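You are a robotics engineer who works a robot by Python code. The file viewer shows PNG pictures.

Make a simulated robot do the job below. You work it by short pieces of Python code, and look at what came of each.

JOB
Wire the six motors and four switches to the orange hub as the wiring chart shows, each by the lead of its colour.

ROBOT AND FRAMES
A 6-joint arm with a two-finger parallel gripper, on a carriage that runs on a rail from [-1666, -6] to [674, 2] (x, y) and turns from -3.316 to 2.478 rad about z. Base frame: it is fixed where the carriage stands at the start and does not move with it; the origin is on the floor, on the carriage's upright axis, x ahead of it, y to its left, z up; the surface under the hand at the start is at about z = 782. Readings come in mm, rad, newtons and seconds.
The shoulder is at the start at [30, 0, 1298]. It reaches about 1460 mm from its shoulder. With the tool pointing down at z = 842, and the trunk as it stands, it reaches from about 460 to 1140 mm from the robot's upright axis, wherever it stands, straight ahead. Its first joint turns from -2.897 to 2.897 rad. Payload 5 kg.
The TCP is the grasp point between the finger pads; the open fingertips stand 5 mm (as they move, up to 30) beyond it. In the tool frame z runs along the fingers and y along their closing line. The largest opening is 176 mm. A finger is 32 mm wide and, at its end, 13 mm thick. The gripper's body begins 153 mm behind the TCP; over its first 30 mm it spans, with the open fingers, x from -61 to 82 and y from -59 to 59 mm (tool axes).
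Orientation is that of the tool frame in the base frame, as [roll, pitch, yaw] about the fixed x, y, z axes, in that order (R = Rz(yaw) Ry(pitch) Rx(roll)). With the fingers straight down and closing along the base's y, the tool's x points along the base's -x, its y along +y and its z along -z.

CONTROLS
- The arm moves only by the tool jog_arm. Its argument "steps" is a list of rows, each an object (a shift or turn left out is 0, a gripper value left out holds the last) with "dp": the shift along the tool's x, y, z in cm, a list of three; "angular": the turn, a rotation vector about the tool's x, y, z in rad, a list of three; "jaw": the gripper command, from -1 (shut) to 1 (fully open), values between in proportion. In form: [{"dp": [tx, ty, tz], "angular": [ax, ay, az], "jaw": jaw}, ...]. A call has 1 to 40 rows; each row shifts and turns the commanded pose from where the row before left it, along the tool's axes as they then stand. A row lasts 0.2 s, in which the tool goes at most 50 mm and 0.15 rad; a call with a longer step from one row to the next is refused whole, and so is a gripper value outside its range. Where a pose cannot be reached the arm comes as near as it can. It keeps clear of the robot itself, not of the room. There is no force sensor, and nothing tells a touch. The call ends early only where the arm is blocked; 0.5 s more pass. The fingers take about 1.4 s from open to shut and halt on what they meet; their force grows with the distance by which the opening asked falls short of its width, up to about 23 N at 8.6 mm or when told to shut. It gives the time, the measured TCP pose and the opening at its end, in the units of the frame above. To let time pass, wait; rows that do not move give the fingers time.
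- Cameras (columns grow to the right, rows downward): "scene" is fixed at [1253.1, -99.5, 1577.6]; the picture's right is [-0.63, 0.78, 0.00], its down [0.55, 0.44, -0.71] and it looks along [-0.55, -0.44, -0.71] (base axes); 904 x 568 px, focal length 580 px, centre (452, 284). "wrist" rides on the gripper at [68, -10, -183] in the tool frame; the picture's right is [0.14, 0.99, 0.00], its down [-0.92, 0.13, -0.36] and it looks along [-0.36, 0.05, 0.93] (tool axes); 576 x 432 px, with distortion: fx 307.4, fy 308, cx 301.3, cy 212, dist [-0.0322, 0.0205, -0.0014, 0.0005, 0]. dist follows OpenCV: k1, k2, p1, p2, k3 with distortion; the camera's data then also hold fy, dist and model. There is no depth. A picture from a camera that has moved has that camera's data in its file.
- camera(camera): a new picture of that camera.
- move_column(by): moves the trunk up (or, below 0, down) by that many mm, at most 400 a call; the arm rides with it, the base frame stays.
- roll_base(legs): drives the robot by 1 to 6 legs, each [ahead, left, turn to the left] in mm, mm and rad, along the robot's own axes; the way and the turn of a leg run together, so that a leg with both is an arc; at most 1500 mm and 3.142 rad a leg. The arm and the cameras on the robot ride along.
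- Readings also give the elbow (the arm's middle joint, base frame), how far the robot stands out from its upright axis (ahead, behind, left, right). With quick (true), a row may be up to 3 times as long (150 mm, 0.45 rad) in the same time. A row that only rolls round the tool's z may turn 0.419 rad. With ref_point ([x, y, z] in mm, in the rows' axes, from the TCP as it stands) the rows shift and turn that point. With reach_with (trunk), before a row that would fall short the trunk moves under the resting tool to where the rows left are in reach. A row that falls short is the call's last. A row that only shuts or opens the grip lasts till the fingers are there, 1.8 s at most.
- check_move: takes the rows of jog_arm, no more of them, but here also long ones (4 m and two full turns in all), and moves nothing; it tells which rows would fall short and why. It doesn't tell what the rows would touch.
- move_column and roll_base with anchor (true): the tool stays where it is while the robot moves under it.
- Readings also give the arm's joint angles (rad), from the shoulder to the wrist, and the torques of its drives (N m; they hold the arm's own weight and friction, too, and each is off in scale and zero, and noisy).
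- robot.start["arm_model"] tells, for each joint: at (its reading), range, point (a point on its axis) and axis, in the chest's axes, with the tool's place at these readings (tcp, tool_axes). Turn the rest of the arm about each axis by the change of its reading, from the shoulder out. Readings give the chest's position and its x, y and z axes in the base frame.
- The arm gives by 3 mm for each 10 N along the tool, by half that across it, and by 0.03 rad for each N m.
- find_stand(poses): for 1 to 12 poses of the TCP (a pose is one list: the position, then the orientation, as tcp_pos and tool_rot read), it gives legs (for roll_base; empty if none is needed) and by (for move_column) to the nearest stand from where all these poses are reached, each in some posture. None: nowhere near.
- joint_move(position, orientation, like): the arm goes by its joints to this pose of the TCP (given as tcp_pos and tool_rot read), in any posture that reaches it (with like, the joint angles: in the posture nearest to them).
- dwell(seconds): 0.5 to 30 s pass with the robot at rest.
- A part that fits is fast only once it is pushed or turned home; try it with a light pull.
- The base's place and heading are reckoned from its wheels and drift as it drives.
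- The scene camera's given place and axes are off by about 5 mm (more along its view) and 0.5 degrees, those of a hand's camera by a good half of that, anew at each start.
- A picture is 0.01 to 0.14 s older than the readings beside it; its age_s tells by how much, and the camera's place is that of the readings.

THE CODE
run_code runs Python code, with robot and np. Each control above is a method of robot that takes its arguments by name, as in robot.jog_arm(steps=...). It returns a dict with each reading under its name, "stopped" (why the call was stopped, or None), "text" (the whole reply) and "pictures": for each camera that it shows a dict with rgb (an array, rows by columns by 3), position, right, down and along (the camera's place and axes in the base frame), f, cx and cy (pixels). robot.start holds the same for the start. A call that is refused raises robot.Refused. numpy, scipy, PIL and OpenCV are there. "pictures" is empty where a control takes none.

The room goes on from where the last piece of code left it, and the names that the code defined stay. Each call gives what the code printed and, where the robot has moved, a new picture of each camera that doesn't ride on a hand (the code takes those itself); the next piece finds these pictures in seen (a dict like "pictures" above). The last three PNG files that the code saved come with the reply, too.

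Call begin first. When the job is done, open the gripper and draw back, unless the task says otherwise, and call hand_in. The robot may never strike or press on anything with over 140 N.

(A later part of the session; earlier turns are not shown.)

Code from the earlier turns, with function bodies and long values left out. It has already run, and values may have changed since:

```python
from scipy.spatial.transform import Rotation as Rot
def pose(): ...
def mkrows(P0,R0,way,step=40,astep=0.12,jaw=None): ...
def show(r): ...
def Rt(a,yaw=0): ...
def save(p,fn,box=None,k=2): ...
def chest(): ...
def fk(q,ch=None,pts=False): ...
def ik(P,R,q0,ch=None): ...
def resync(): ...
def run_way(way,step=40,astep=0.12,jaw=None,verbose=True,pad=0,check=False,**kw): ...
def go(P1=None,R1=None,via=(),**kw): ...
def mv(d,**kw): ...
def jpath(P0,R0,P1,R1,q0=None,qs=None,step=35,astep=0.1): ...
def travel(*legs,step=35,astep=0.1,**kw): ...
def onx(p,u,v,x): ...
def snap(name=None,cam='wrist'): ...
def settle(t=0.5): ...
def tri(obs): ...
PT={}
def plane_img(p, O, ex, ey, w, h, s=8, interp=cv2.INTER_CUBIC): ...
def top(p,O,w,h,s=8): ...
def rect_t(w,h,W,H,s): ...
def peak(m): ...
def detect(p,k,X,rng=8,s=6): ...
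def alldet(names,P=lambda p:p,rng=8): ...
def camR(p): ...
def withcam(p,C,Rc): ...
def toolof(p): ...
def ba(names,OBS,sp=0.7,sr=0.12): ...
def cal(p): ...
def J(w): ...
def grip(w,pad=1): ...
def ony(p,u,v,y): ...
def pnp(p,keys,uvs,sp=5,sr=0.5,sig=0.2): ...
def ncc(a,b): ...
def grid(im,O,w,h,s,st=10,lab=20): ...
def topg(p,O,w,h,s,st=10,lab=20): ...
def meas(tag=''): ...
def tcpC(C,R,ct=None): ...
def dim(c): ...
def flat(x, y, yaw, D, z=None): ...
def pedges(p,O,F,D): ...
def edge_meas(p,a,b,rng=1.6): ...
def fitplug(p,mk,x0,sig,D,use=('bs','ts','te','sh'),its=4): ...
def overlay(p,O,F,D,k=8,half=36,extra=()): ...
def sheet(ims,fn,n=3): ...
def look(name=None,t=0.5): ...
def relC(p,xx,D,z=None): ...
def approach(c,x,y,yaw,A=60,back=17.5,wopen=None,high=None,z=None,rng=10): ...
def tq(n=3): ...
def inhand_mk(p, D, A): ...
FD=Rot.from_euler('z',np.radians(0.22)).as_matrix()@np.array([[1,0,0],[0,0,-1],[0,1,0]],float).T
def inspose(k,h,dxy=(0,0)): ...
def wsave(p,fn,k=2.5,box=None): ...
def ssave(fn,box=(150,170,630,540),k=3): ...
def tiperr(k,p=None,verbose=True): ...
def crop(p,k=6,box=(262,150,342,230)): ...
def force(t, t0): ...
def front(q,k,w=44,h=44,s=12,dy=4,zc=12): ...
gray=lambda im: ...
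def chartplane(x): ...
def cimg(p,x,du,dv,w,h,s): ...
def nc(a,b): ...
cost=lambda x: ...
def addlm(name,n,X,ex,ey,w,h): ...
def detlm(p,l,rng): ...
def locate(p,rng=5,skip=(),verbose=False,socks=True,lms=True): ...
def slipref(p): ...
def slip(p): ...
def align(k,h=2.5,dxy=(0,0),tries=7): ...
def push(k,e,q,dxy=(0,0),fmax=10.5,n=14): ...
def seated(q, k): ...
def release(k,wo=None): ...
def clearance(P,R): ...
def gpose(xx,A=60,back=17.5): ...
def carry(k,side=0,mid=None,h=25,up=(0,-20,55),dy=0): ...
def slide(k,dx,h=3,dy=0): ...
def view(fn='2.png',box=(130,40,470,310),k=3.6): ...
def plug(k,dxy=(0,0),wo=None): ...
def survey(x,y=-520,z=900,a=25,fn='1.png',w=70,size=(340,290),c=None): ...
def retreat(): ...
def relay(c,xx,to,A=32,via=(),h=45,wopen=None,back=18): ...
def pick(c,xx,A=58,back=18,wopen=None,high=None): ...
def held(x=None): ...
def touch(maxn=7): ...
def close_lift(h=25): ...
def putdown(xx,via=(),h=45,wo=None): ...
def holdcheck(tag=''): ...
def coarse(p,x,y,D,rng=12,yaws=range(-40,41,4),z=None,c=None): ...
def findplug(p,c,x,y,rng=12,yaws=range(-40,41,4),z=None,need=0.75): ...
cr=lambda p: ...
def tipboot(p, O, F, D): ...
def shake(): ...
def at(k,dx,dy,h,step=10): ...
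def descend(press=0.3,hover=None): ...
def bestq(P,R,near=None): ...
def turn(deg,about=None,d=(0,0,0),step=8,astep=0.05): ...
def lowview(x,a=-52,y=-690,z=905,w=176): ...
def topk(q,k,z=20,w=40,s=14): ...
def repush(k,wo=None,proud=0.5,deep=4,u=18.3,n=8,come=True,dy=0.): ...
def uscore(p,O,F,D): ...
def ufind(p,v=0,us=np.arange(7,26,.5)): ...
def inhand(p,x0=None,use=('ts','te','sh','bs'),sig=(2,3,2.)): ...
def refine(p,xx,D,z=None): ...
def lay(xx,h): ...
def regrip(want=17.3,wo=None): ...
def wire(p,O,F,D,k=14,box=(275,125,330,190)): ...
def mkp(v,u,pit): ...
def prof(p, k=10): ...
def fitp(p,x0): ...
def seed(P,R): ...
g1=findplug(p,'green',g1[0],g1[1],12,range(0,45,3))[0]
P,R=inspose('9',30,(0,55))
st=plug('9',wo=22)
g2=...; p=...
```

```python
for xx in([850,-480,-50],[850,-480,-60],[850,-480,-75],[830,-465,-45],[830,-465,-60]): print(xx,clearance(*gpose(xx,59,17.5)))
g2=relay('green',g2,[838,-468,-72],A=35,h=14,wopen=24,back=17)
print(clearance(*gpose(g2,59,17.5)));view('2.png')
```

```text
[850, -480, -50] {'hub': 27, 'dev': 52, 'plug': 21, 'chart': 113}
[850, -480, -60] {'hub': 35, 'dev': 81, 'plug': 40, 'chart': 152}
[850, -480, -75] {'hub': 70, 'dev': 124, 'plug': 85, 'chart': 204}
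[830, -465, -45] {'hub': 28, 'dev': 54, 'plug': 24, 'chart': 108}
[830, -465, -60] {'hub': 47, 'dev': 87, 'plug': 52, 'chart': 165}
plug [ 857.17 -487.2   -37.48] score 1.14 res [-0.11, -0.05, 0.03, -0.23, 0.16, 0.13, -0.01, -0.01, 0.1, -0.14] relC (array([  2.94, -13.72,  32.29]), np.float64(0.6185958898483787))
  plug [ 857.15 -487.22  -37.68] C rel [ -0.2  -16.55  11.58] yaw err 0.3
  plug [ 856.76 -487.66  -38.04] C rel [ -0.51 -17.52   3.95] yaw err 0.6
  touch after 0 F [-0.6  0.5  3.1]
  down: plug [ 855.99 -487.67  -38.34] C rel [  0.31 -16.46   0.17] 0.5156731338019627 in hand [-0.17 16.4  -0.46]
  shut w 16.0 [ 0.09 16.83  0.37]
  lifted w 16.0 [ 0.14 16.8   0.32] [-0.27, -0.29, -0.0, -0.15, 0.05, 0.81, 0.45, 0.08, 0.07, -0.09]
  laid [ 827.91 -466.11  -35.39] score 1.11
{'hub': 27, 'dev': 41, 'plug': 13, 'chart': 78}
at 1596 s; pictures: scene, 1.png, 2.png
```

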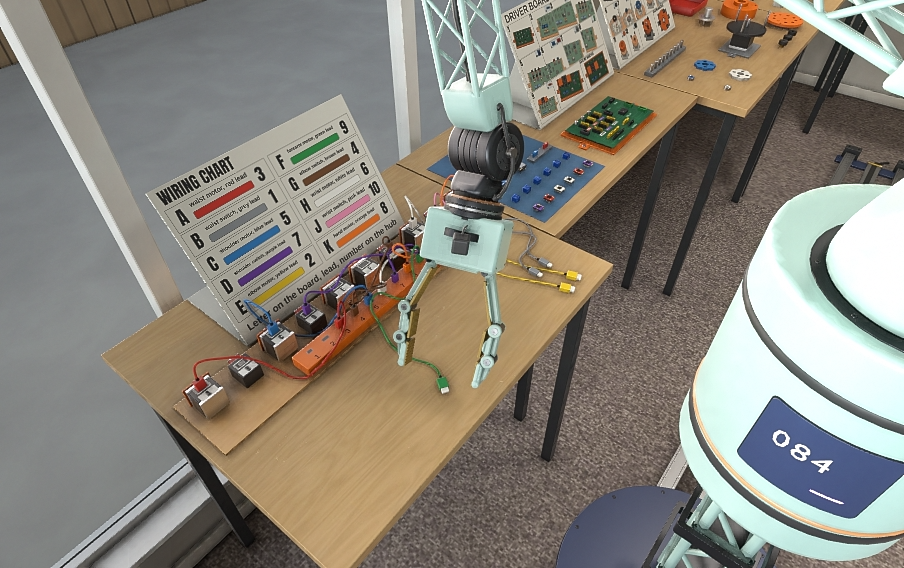

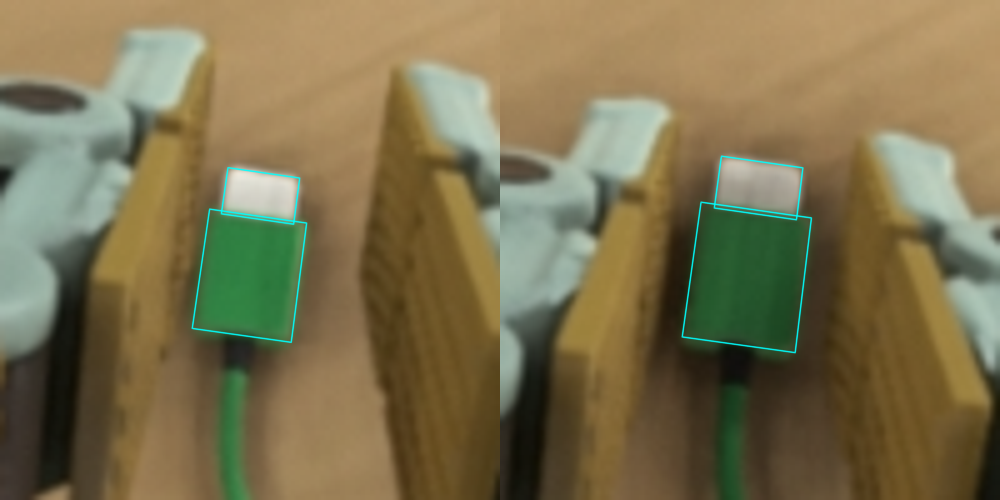

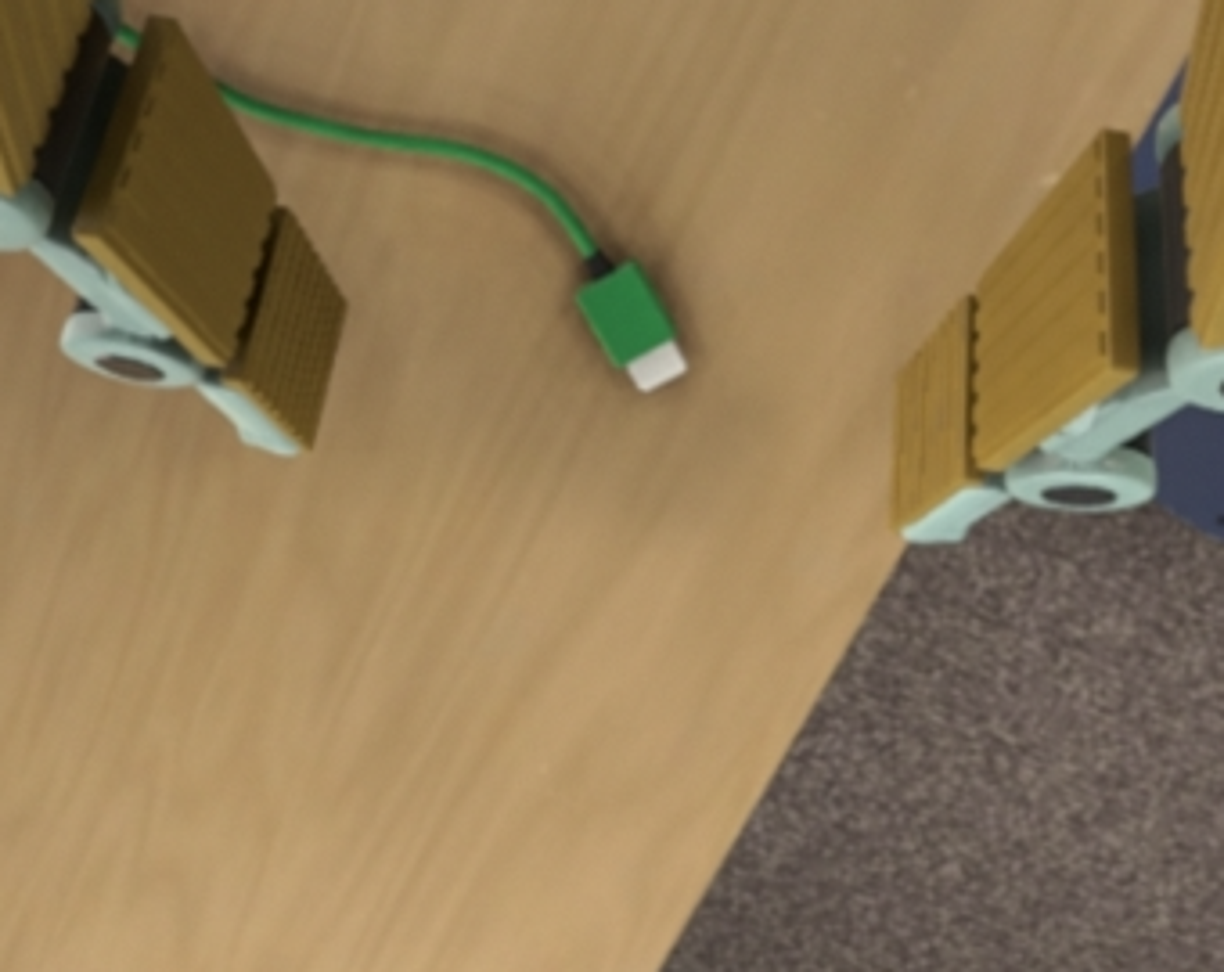

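```python
mv([0,0,30],verbose=False)
pick('green',g2,A=58,back=17.3,wopen=24,high=35)
holdcheck();shake();p=holdcheck('shaken');print(ufind(p));ssave('2.png')
```

```text
clear {'hub': 30, 'dev': 45, 'plug': 17, 'chart': 83}
plug [ 826.58 -466.54  -34.83] score 0.91 res [-0.28, -0.14, 0.12, -0.04, -0.01, 0.12, 0.09, -0.03, -0.0, -0.04] relC (array([  1.41, -13.16,  32.47]), np.float64(-0.5602277449011284))
  plug [ 827.34 -466.94  -35.08] C rel [  0.83 -17.23  13.  ] yaw err 0.1
  plug [ 827.06 -466.36  -34.3 ] C rel [ -0.11 -16.42   3.79] yaw err -0.6
  touch after 1 F [0.2 0.3 2.4]
  down: plug [ 827.42 -466.74  -34.88] C rel [  0.21 -17.37   0.09] 0.49916321616612885 in hand [-0.06 17.23 -0.44]
  shut w 16.3 [ 0.12 17.68  0.5 ]
  lifted w 16.3 [ 0.13 17.68  0.64] [-0.36, -0.26, 0.03, -0.09, 0.42, -0.05, 0.13, -0.09, 0.02]
  hold  w 16.3 u 17.74
  hold shaken w 16.3 u 17.74
(np.float64(17.5), np.float32(133.56525))
at 1615 s; pictures: scene, 1.png, 2.png
```

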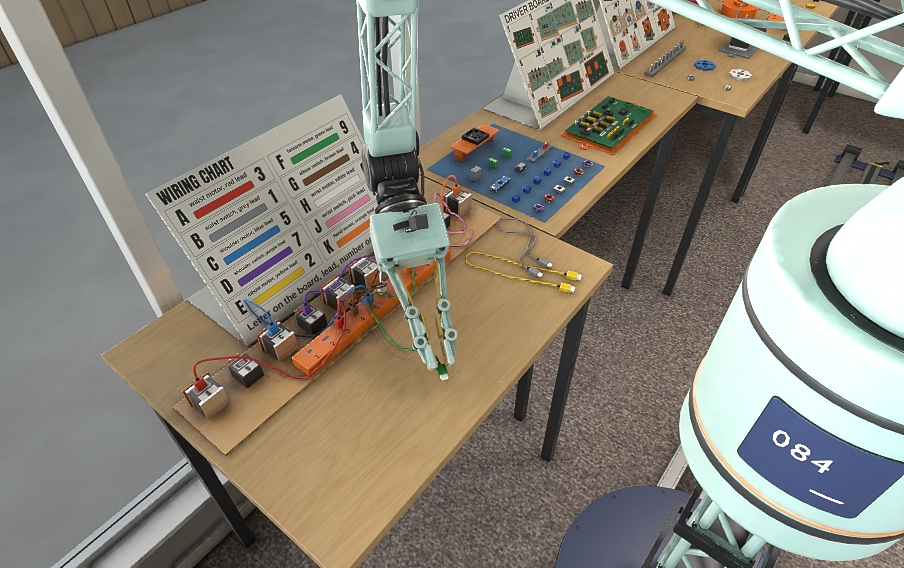

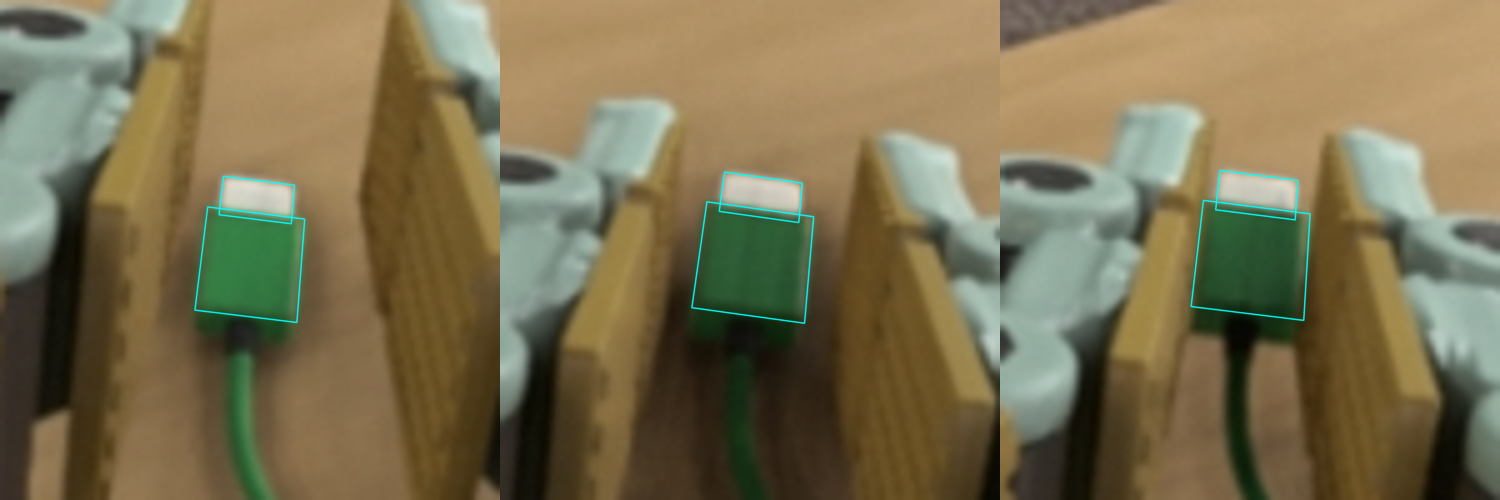

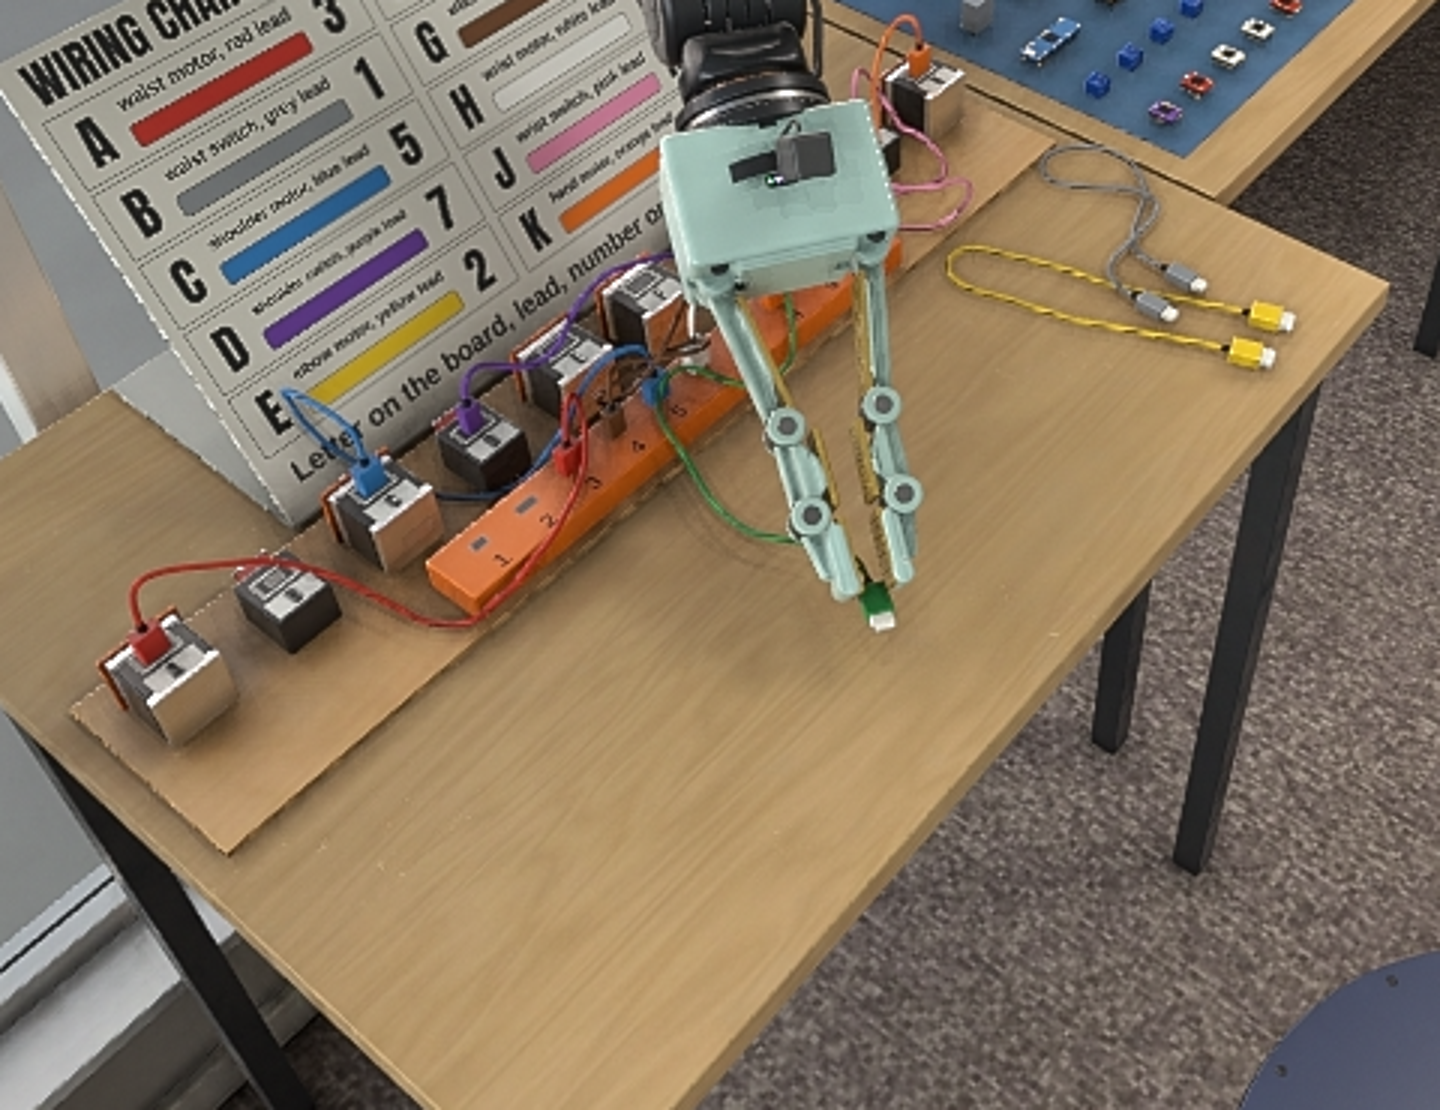

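```python
mv([0,0,35],step=15,verbose=False)
travel(([790,-530,910],Rt(30,-15)),([730,-630,960],Rt(0,0)),step=22,astep=0.08,verbose=False)
ssave('3.png');holdcheck()
P,R=inspose('F',55,(-3,-5))
travel((P+[0,15,20],R),step=22,astep=0.08,verbose=False);go(P,R,step=12,verbose=False)
holdcheck();view('1.png');ssave('2.png',box=(290,190,490,360),k=6)
```

```text
hold  w 16.3 u 17.78
  hold  w 16.3 u 17.77
at 1625 s; pictures: scene, 3.png, 1.png, 2.png
```

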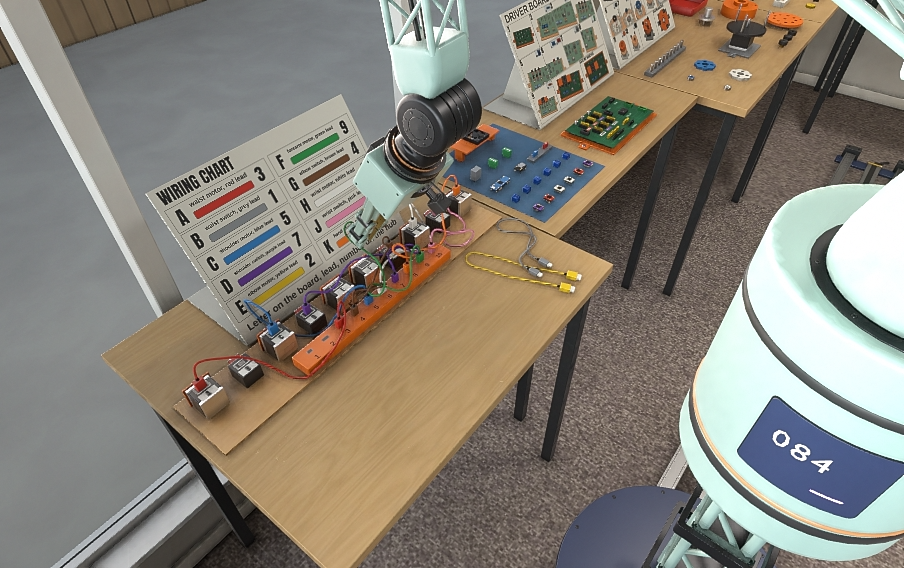

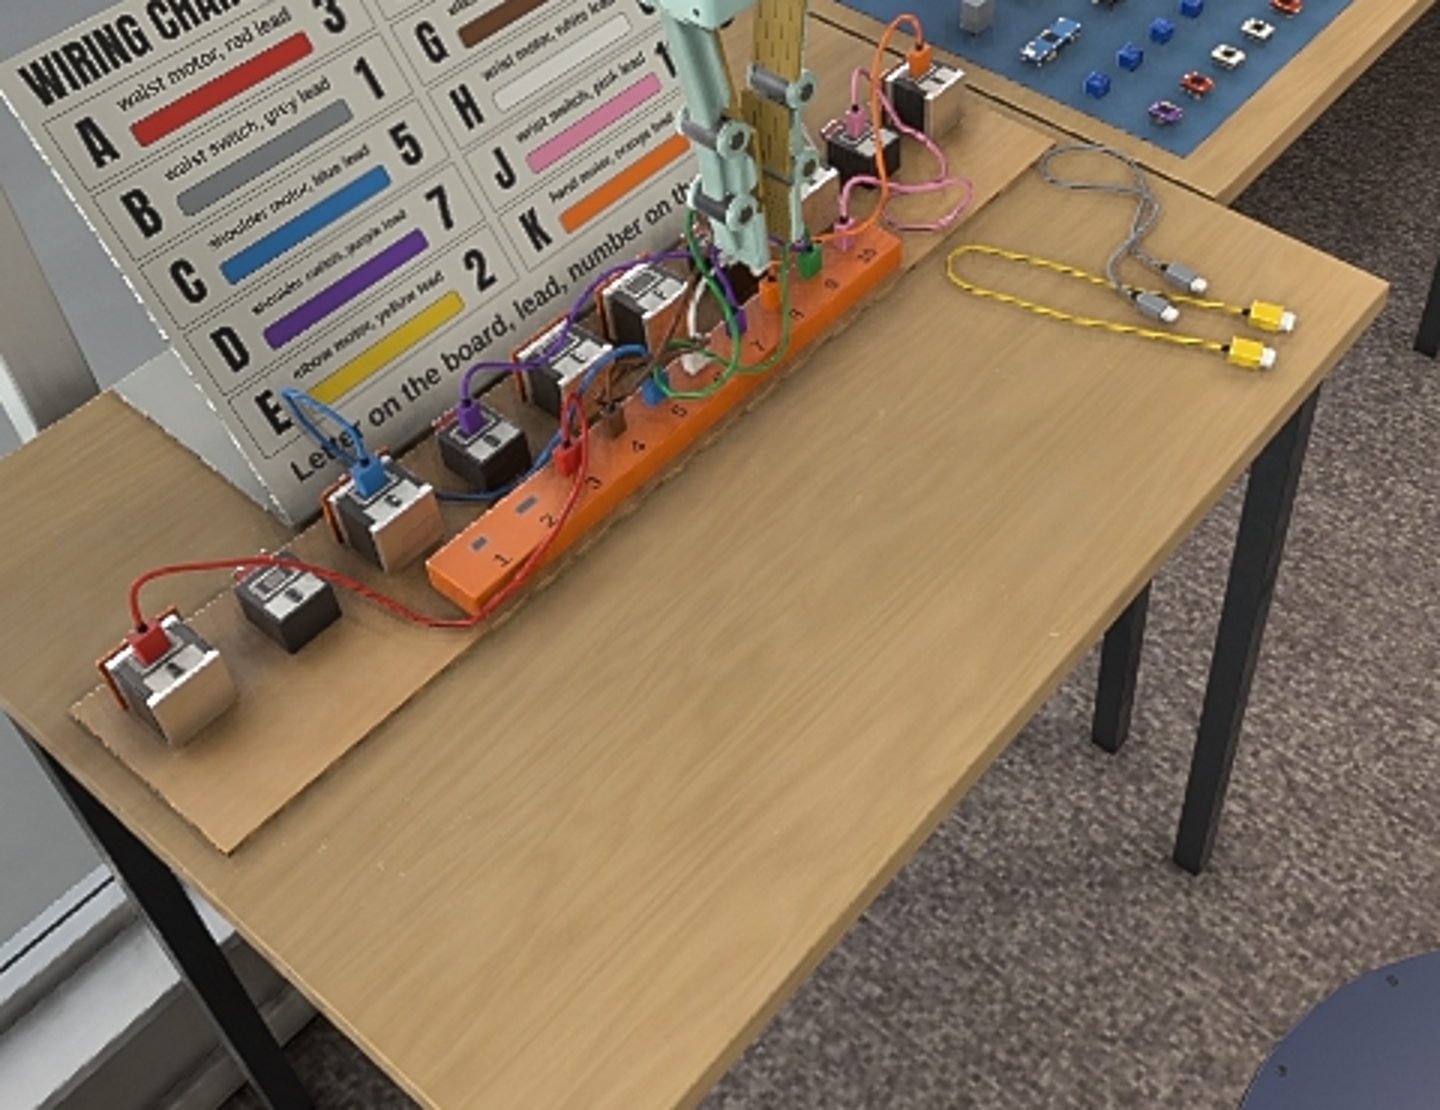

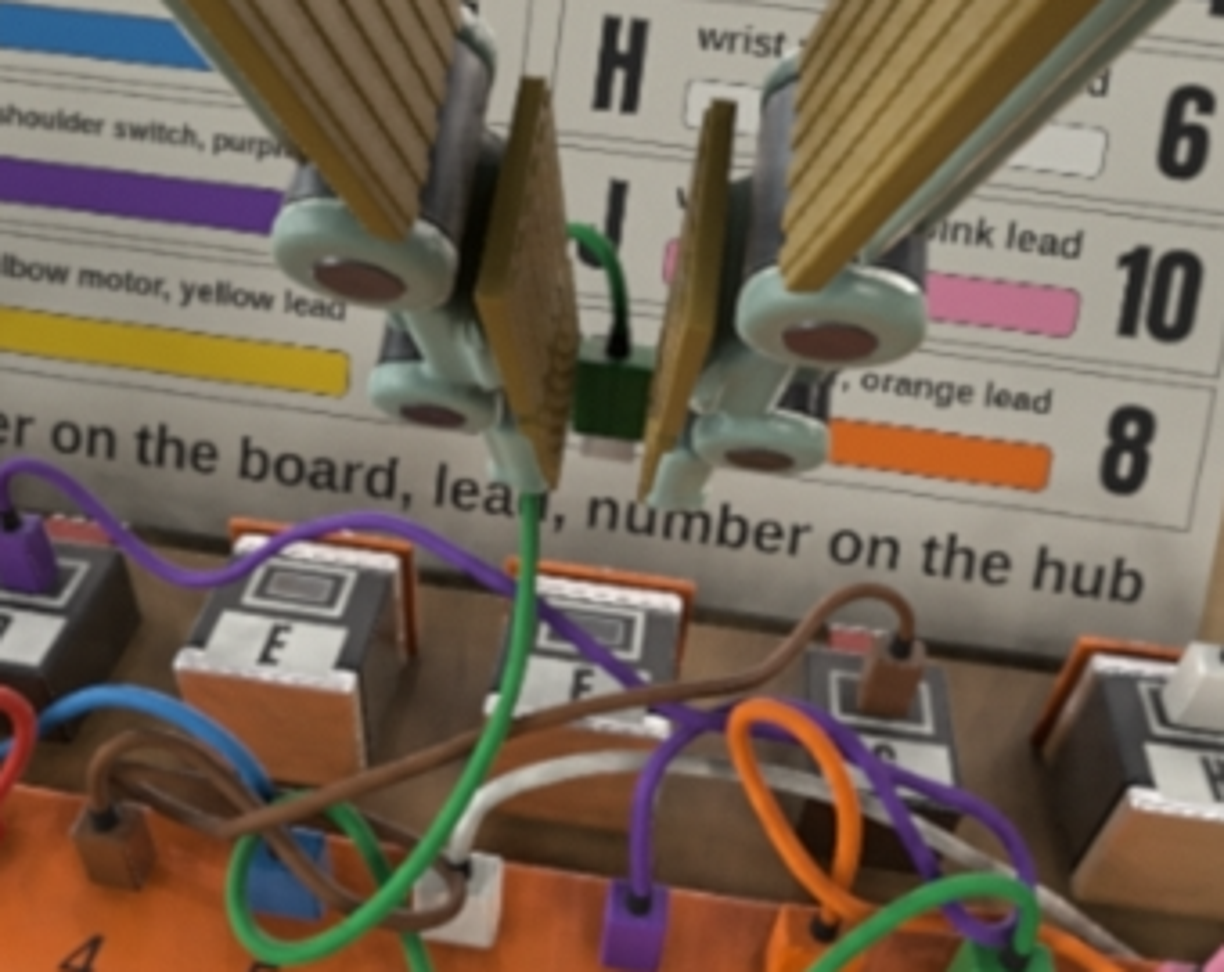

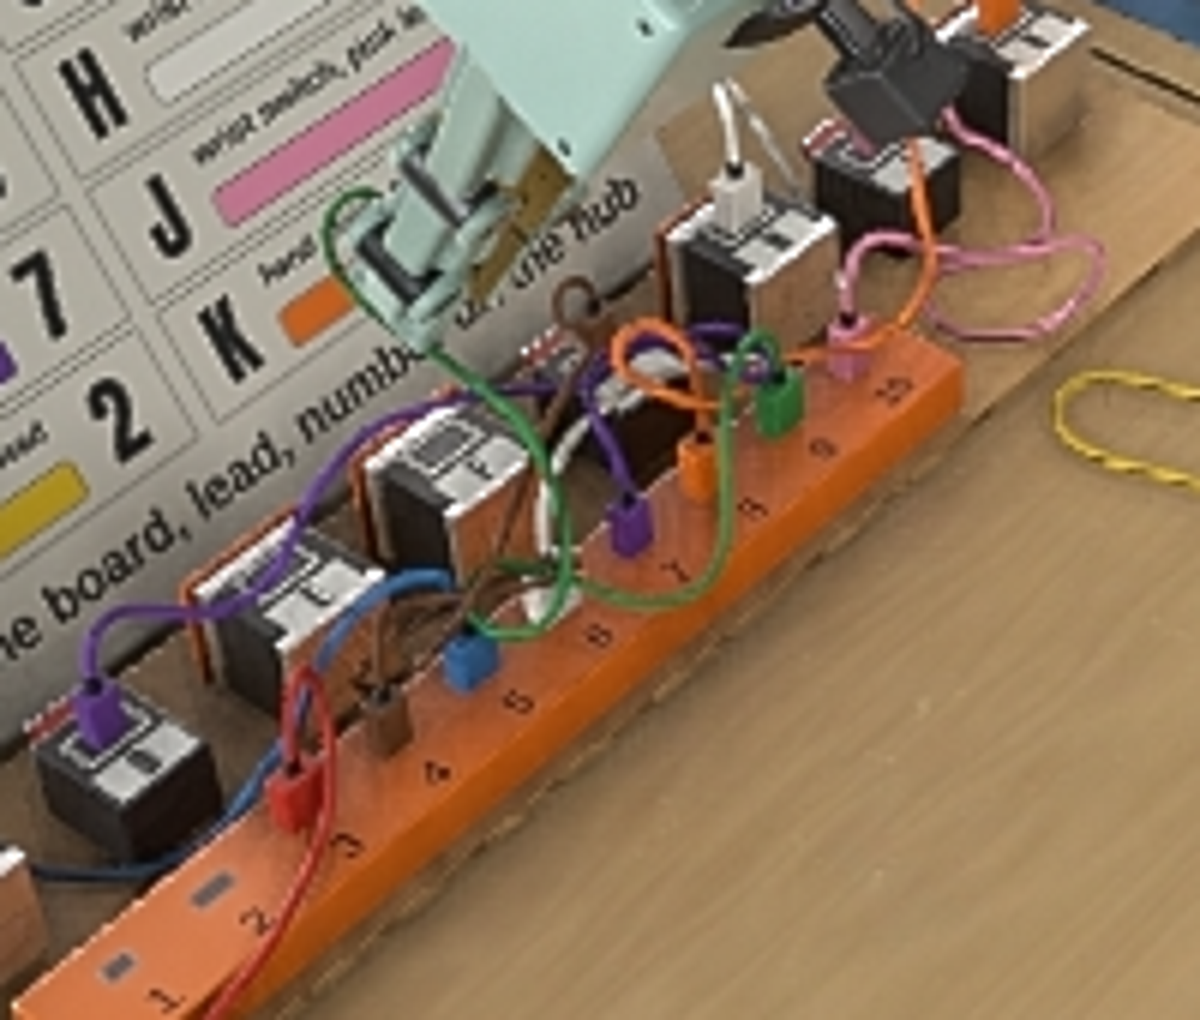

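```python
at('F',-16,-10,45,step=8);at('F',-16,-10,18,step=6);view('3.png');at('F',-8,-6,10,step=5)
holdcheck();tiperr('F');view('1.png');ssave('2.png',box=(310,210,430,320),k=10)
```

```text
(u search: 20.5 instead of 17.7, score 75)
  hold  w 16.3 u 20.50
  tip-socket [-4.31 -4.67  8.76] rot [ 0.06 -0.36  0.26] n 17 rms 0.05 tq [-5.71, -41.08, 2.09, 3.14, 0.18, -0.82, 0.19]
at 1630 s; pictures: scene, 3.png, 1.png, 2.png
```

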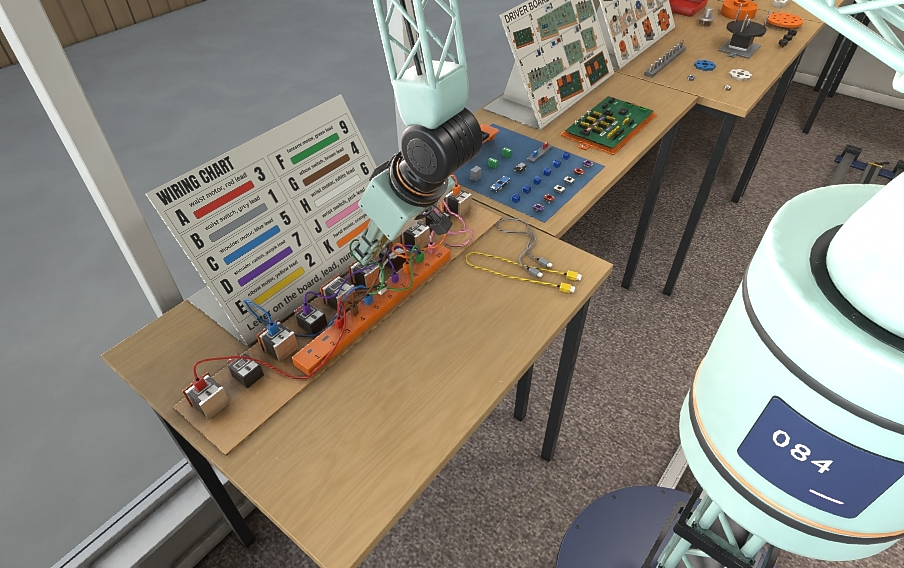

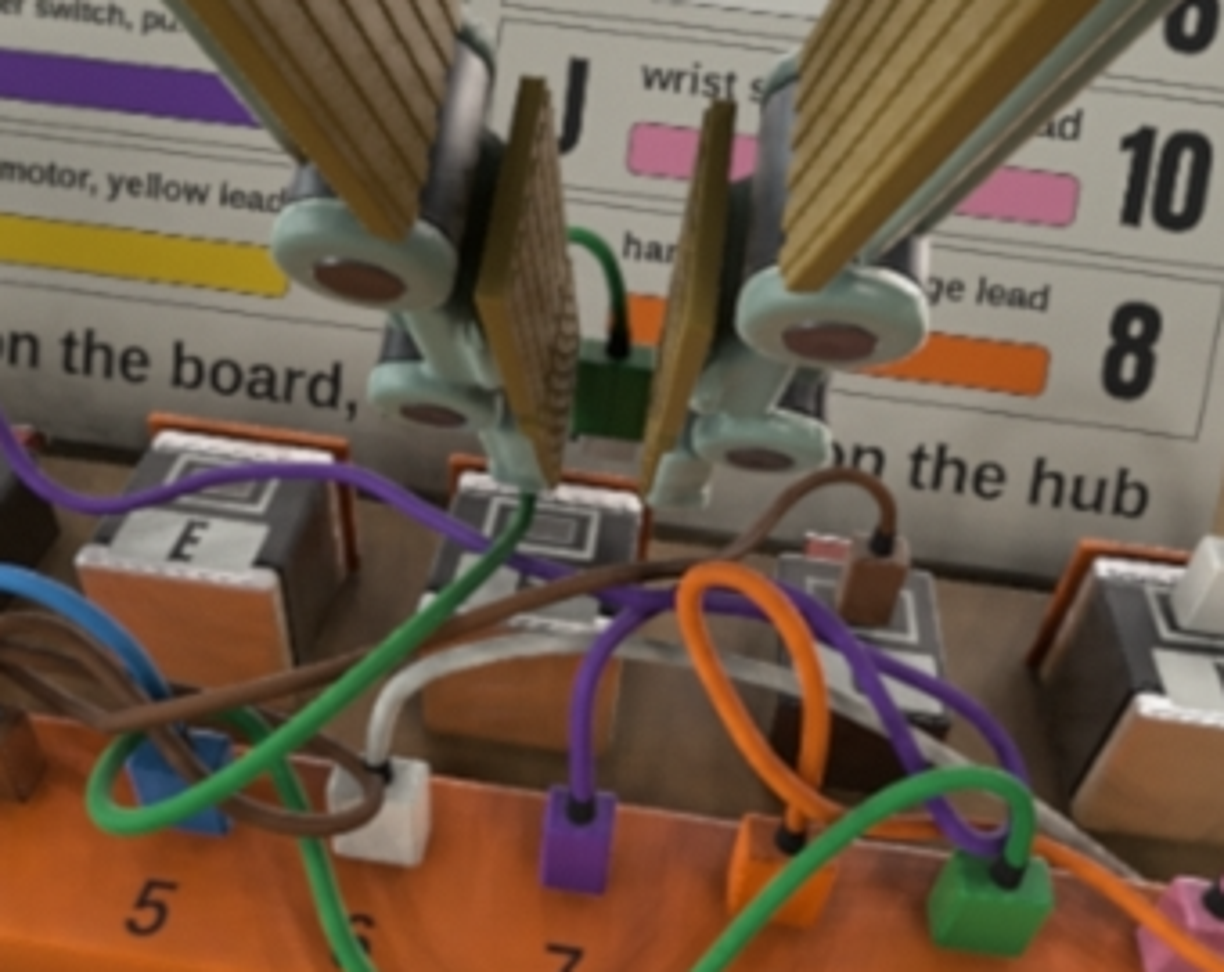

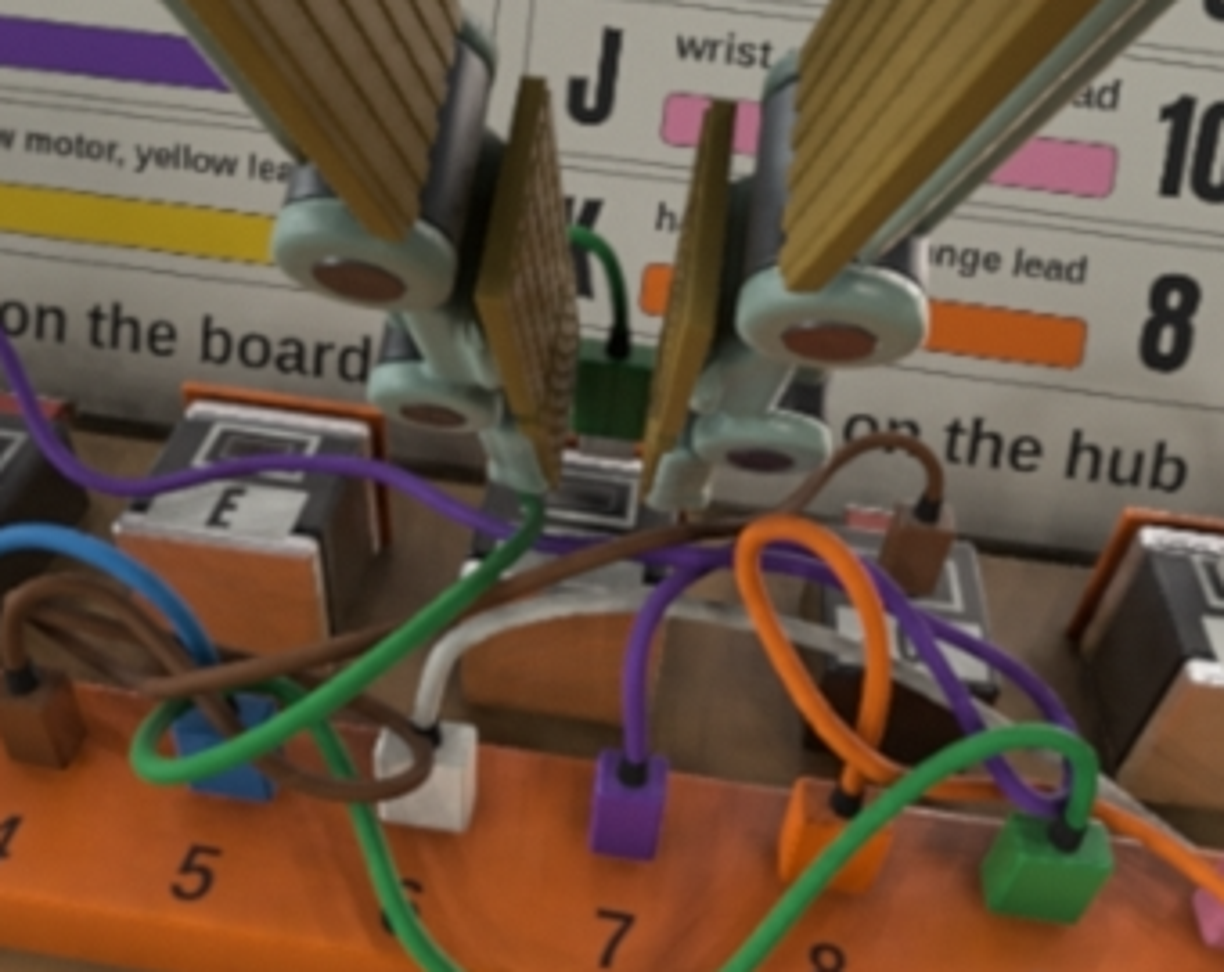

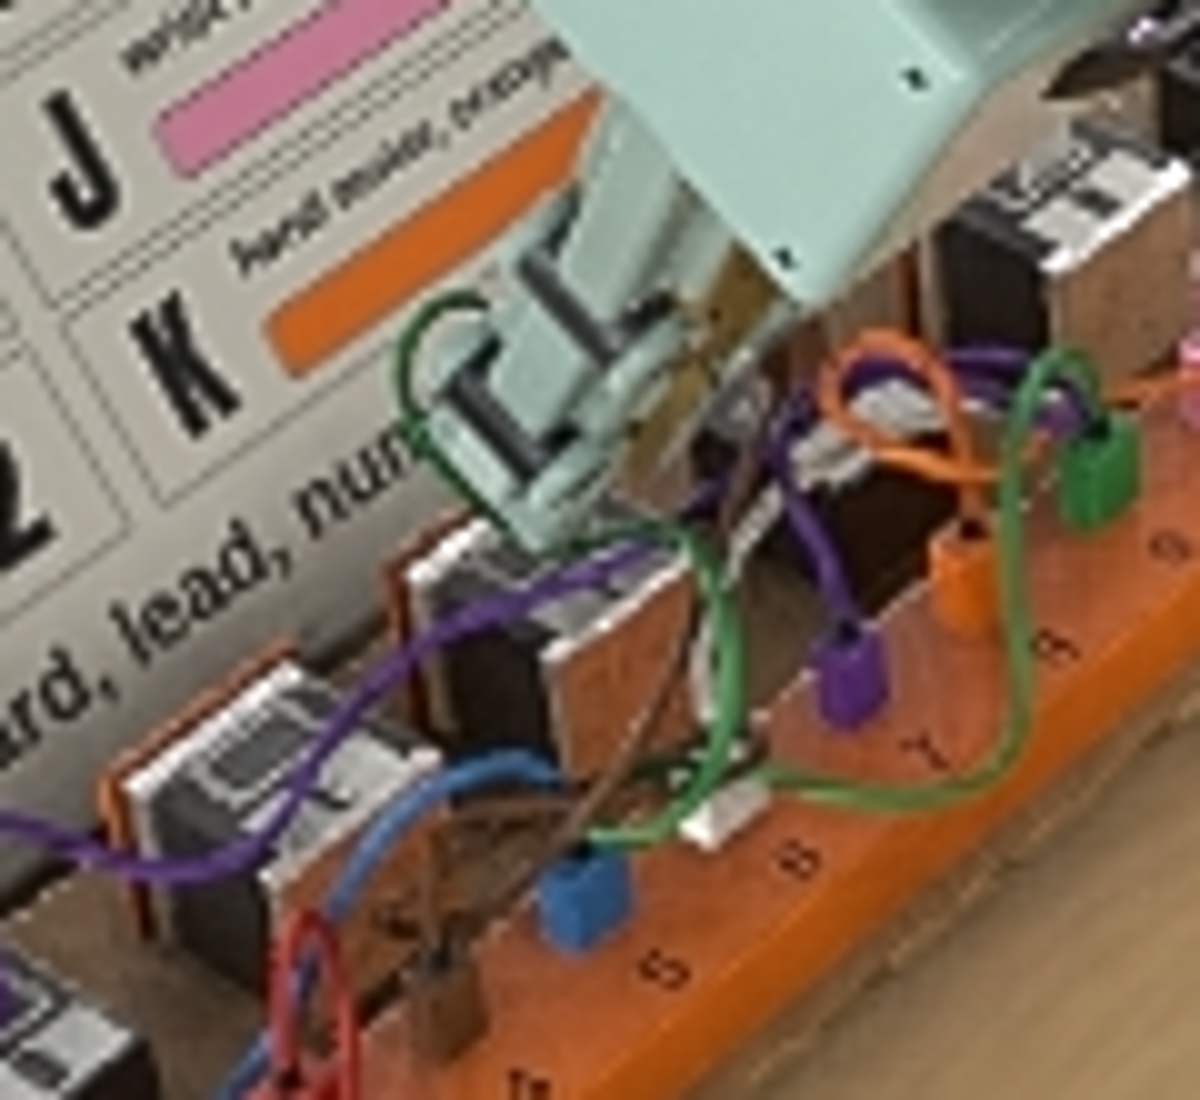

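```python
def aty(k,dx,dy,h,yaw,step=8):
    tip,F=held();R=Rot.from_euler('z',np.radians(yaw)).as_matrix()@FD@F.T
    go(PT[k]+[dx,dy,h]-R@tip,R,step=step,astep=0.06,verbose=False)
aty('F',-12,-10,42,0);aty('F',-20,-12,42,32);view('2.png');aty('F',-20,-12,14,32,step=6)
view('1.png');ssave('3.png',box=(310,210,430,320),k=10)
```

```text
at 1636 s; pictures: scene, 2.png, 1.png, 3.png
```

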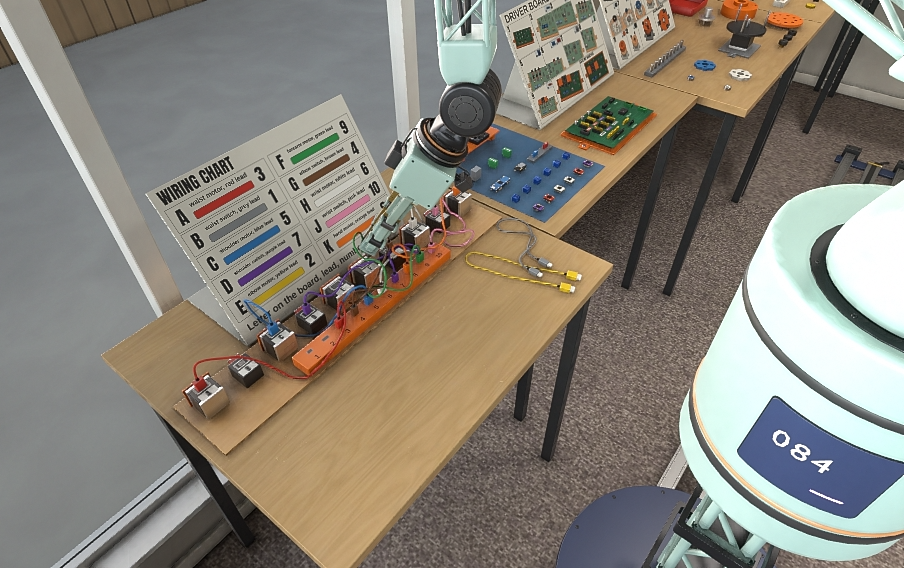

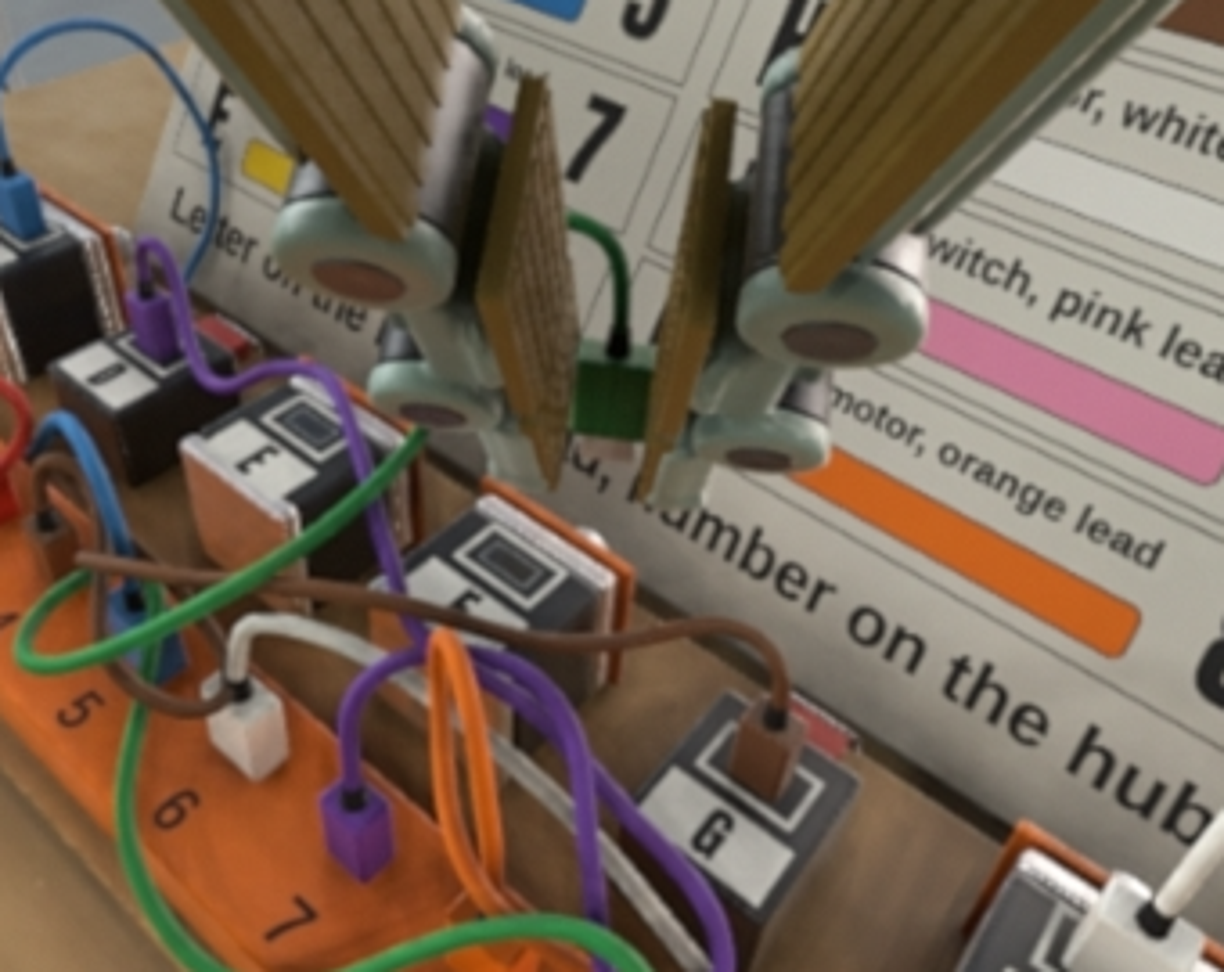

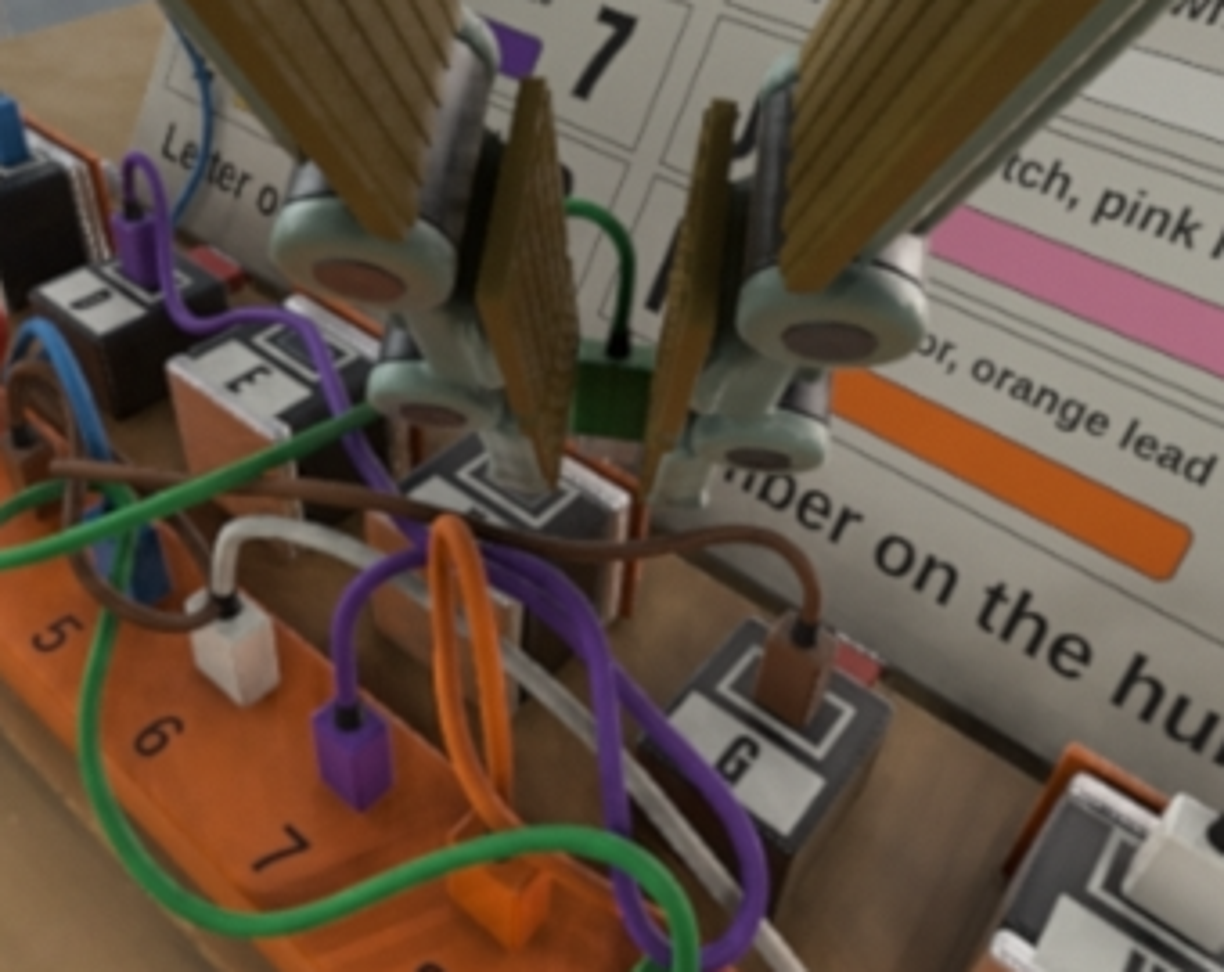

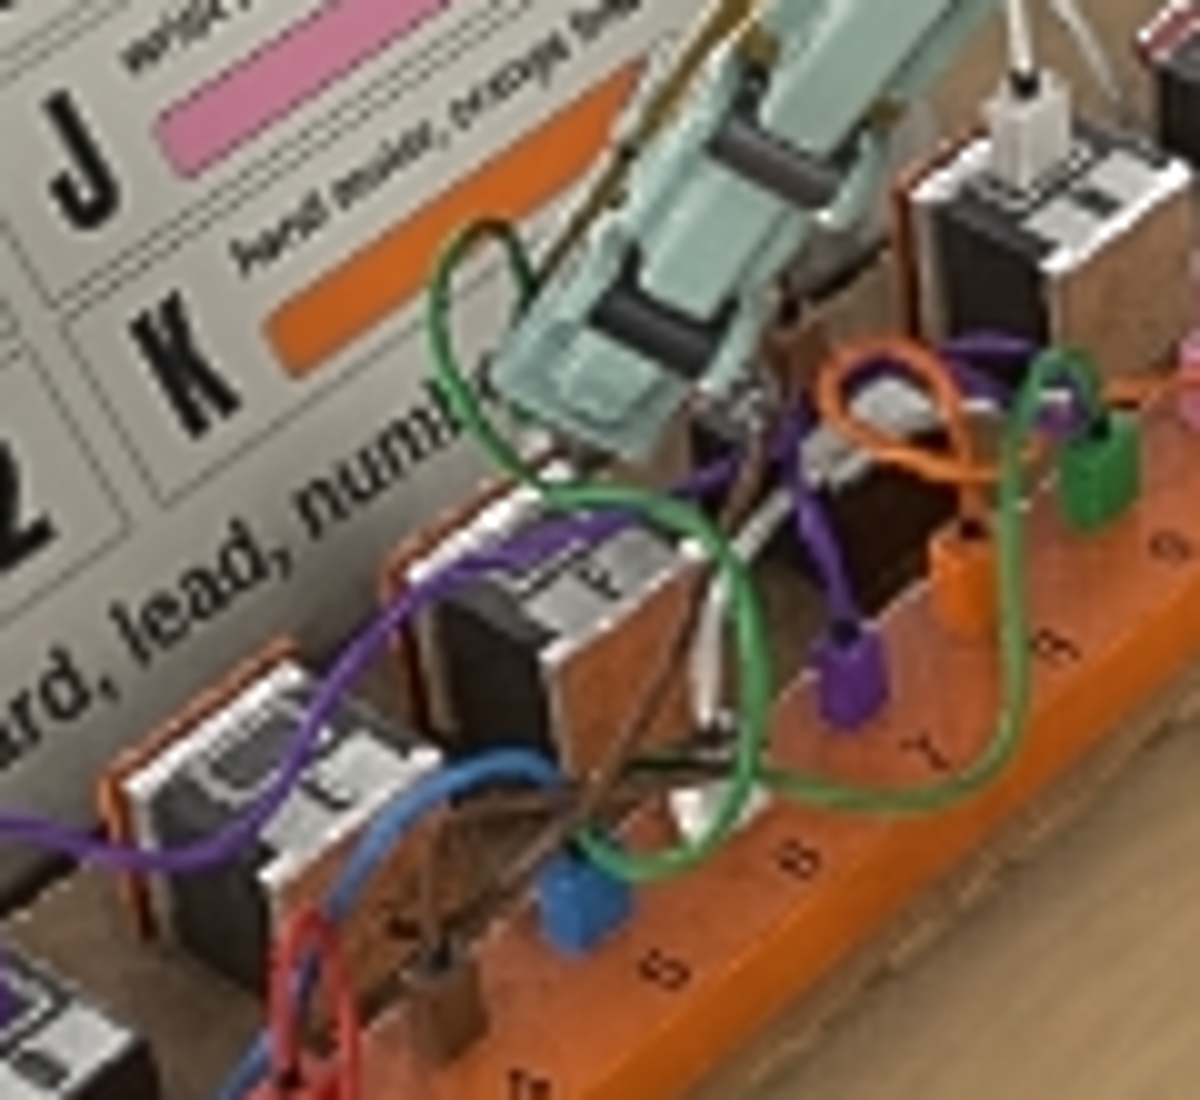

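```python
aty('F',-10,-7,5,32,step=5);aty('F',-7,-4,4.5,15,step=5);aty('F',-4,-2,4.5,0,step=5)
tiperr('F');view('1.png');ssave('2.png',box=(310,210,430,320),k=10)
```

```text
tip-socket [0.16 0.37 3.59] rot [-0.02 -0.4   0.02] n 17 rms 0.09 tq [-4.83, -42.49, 3.35, 4.57, -0.03, -0.69, 0.44]
at 1641 s; pictures: scene, 1.png, 2.png
```

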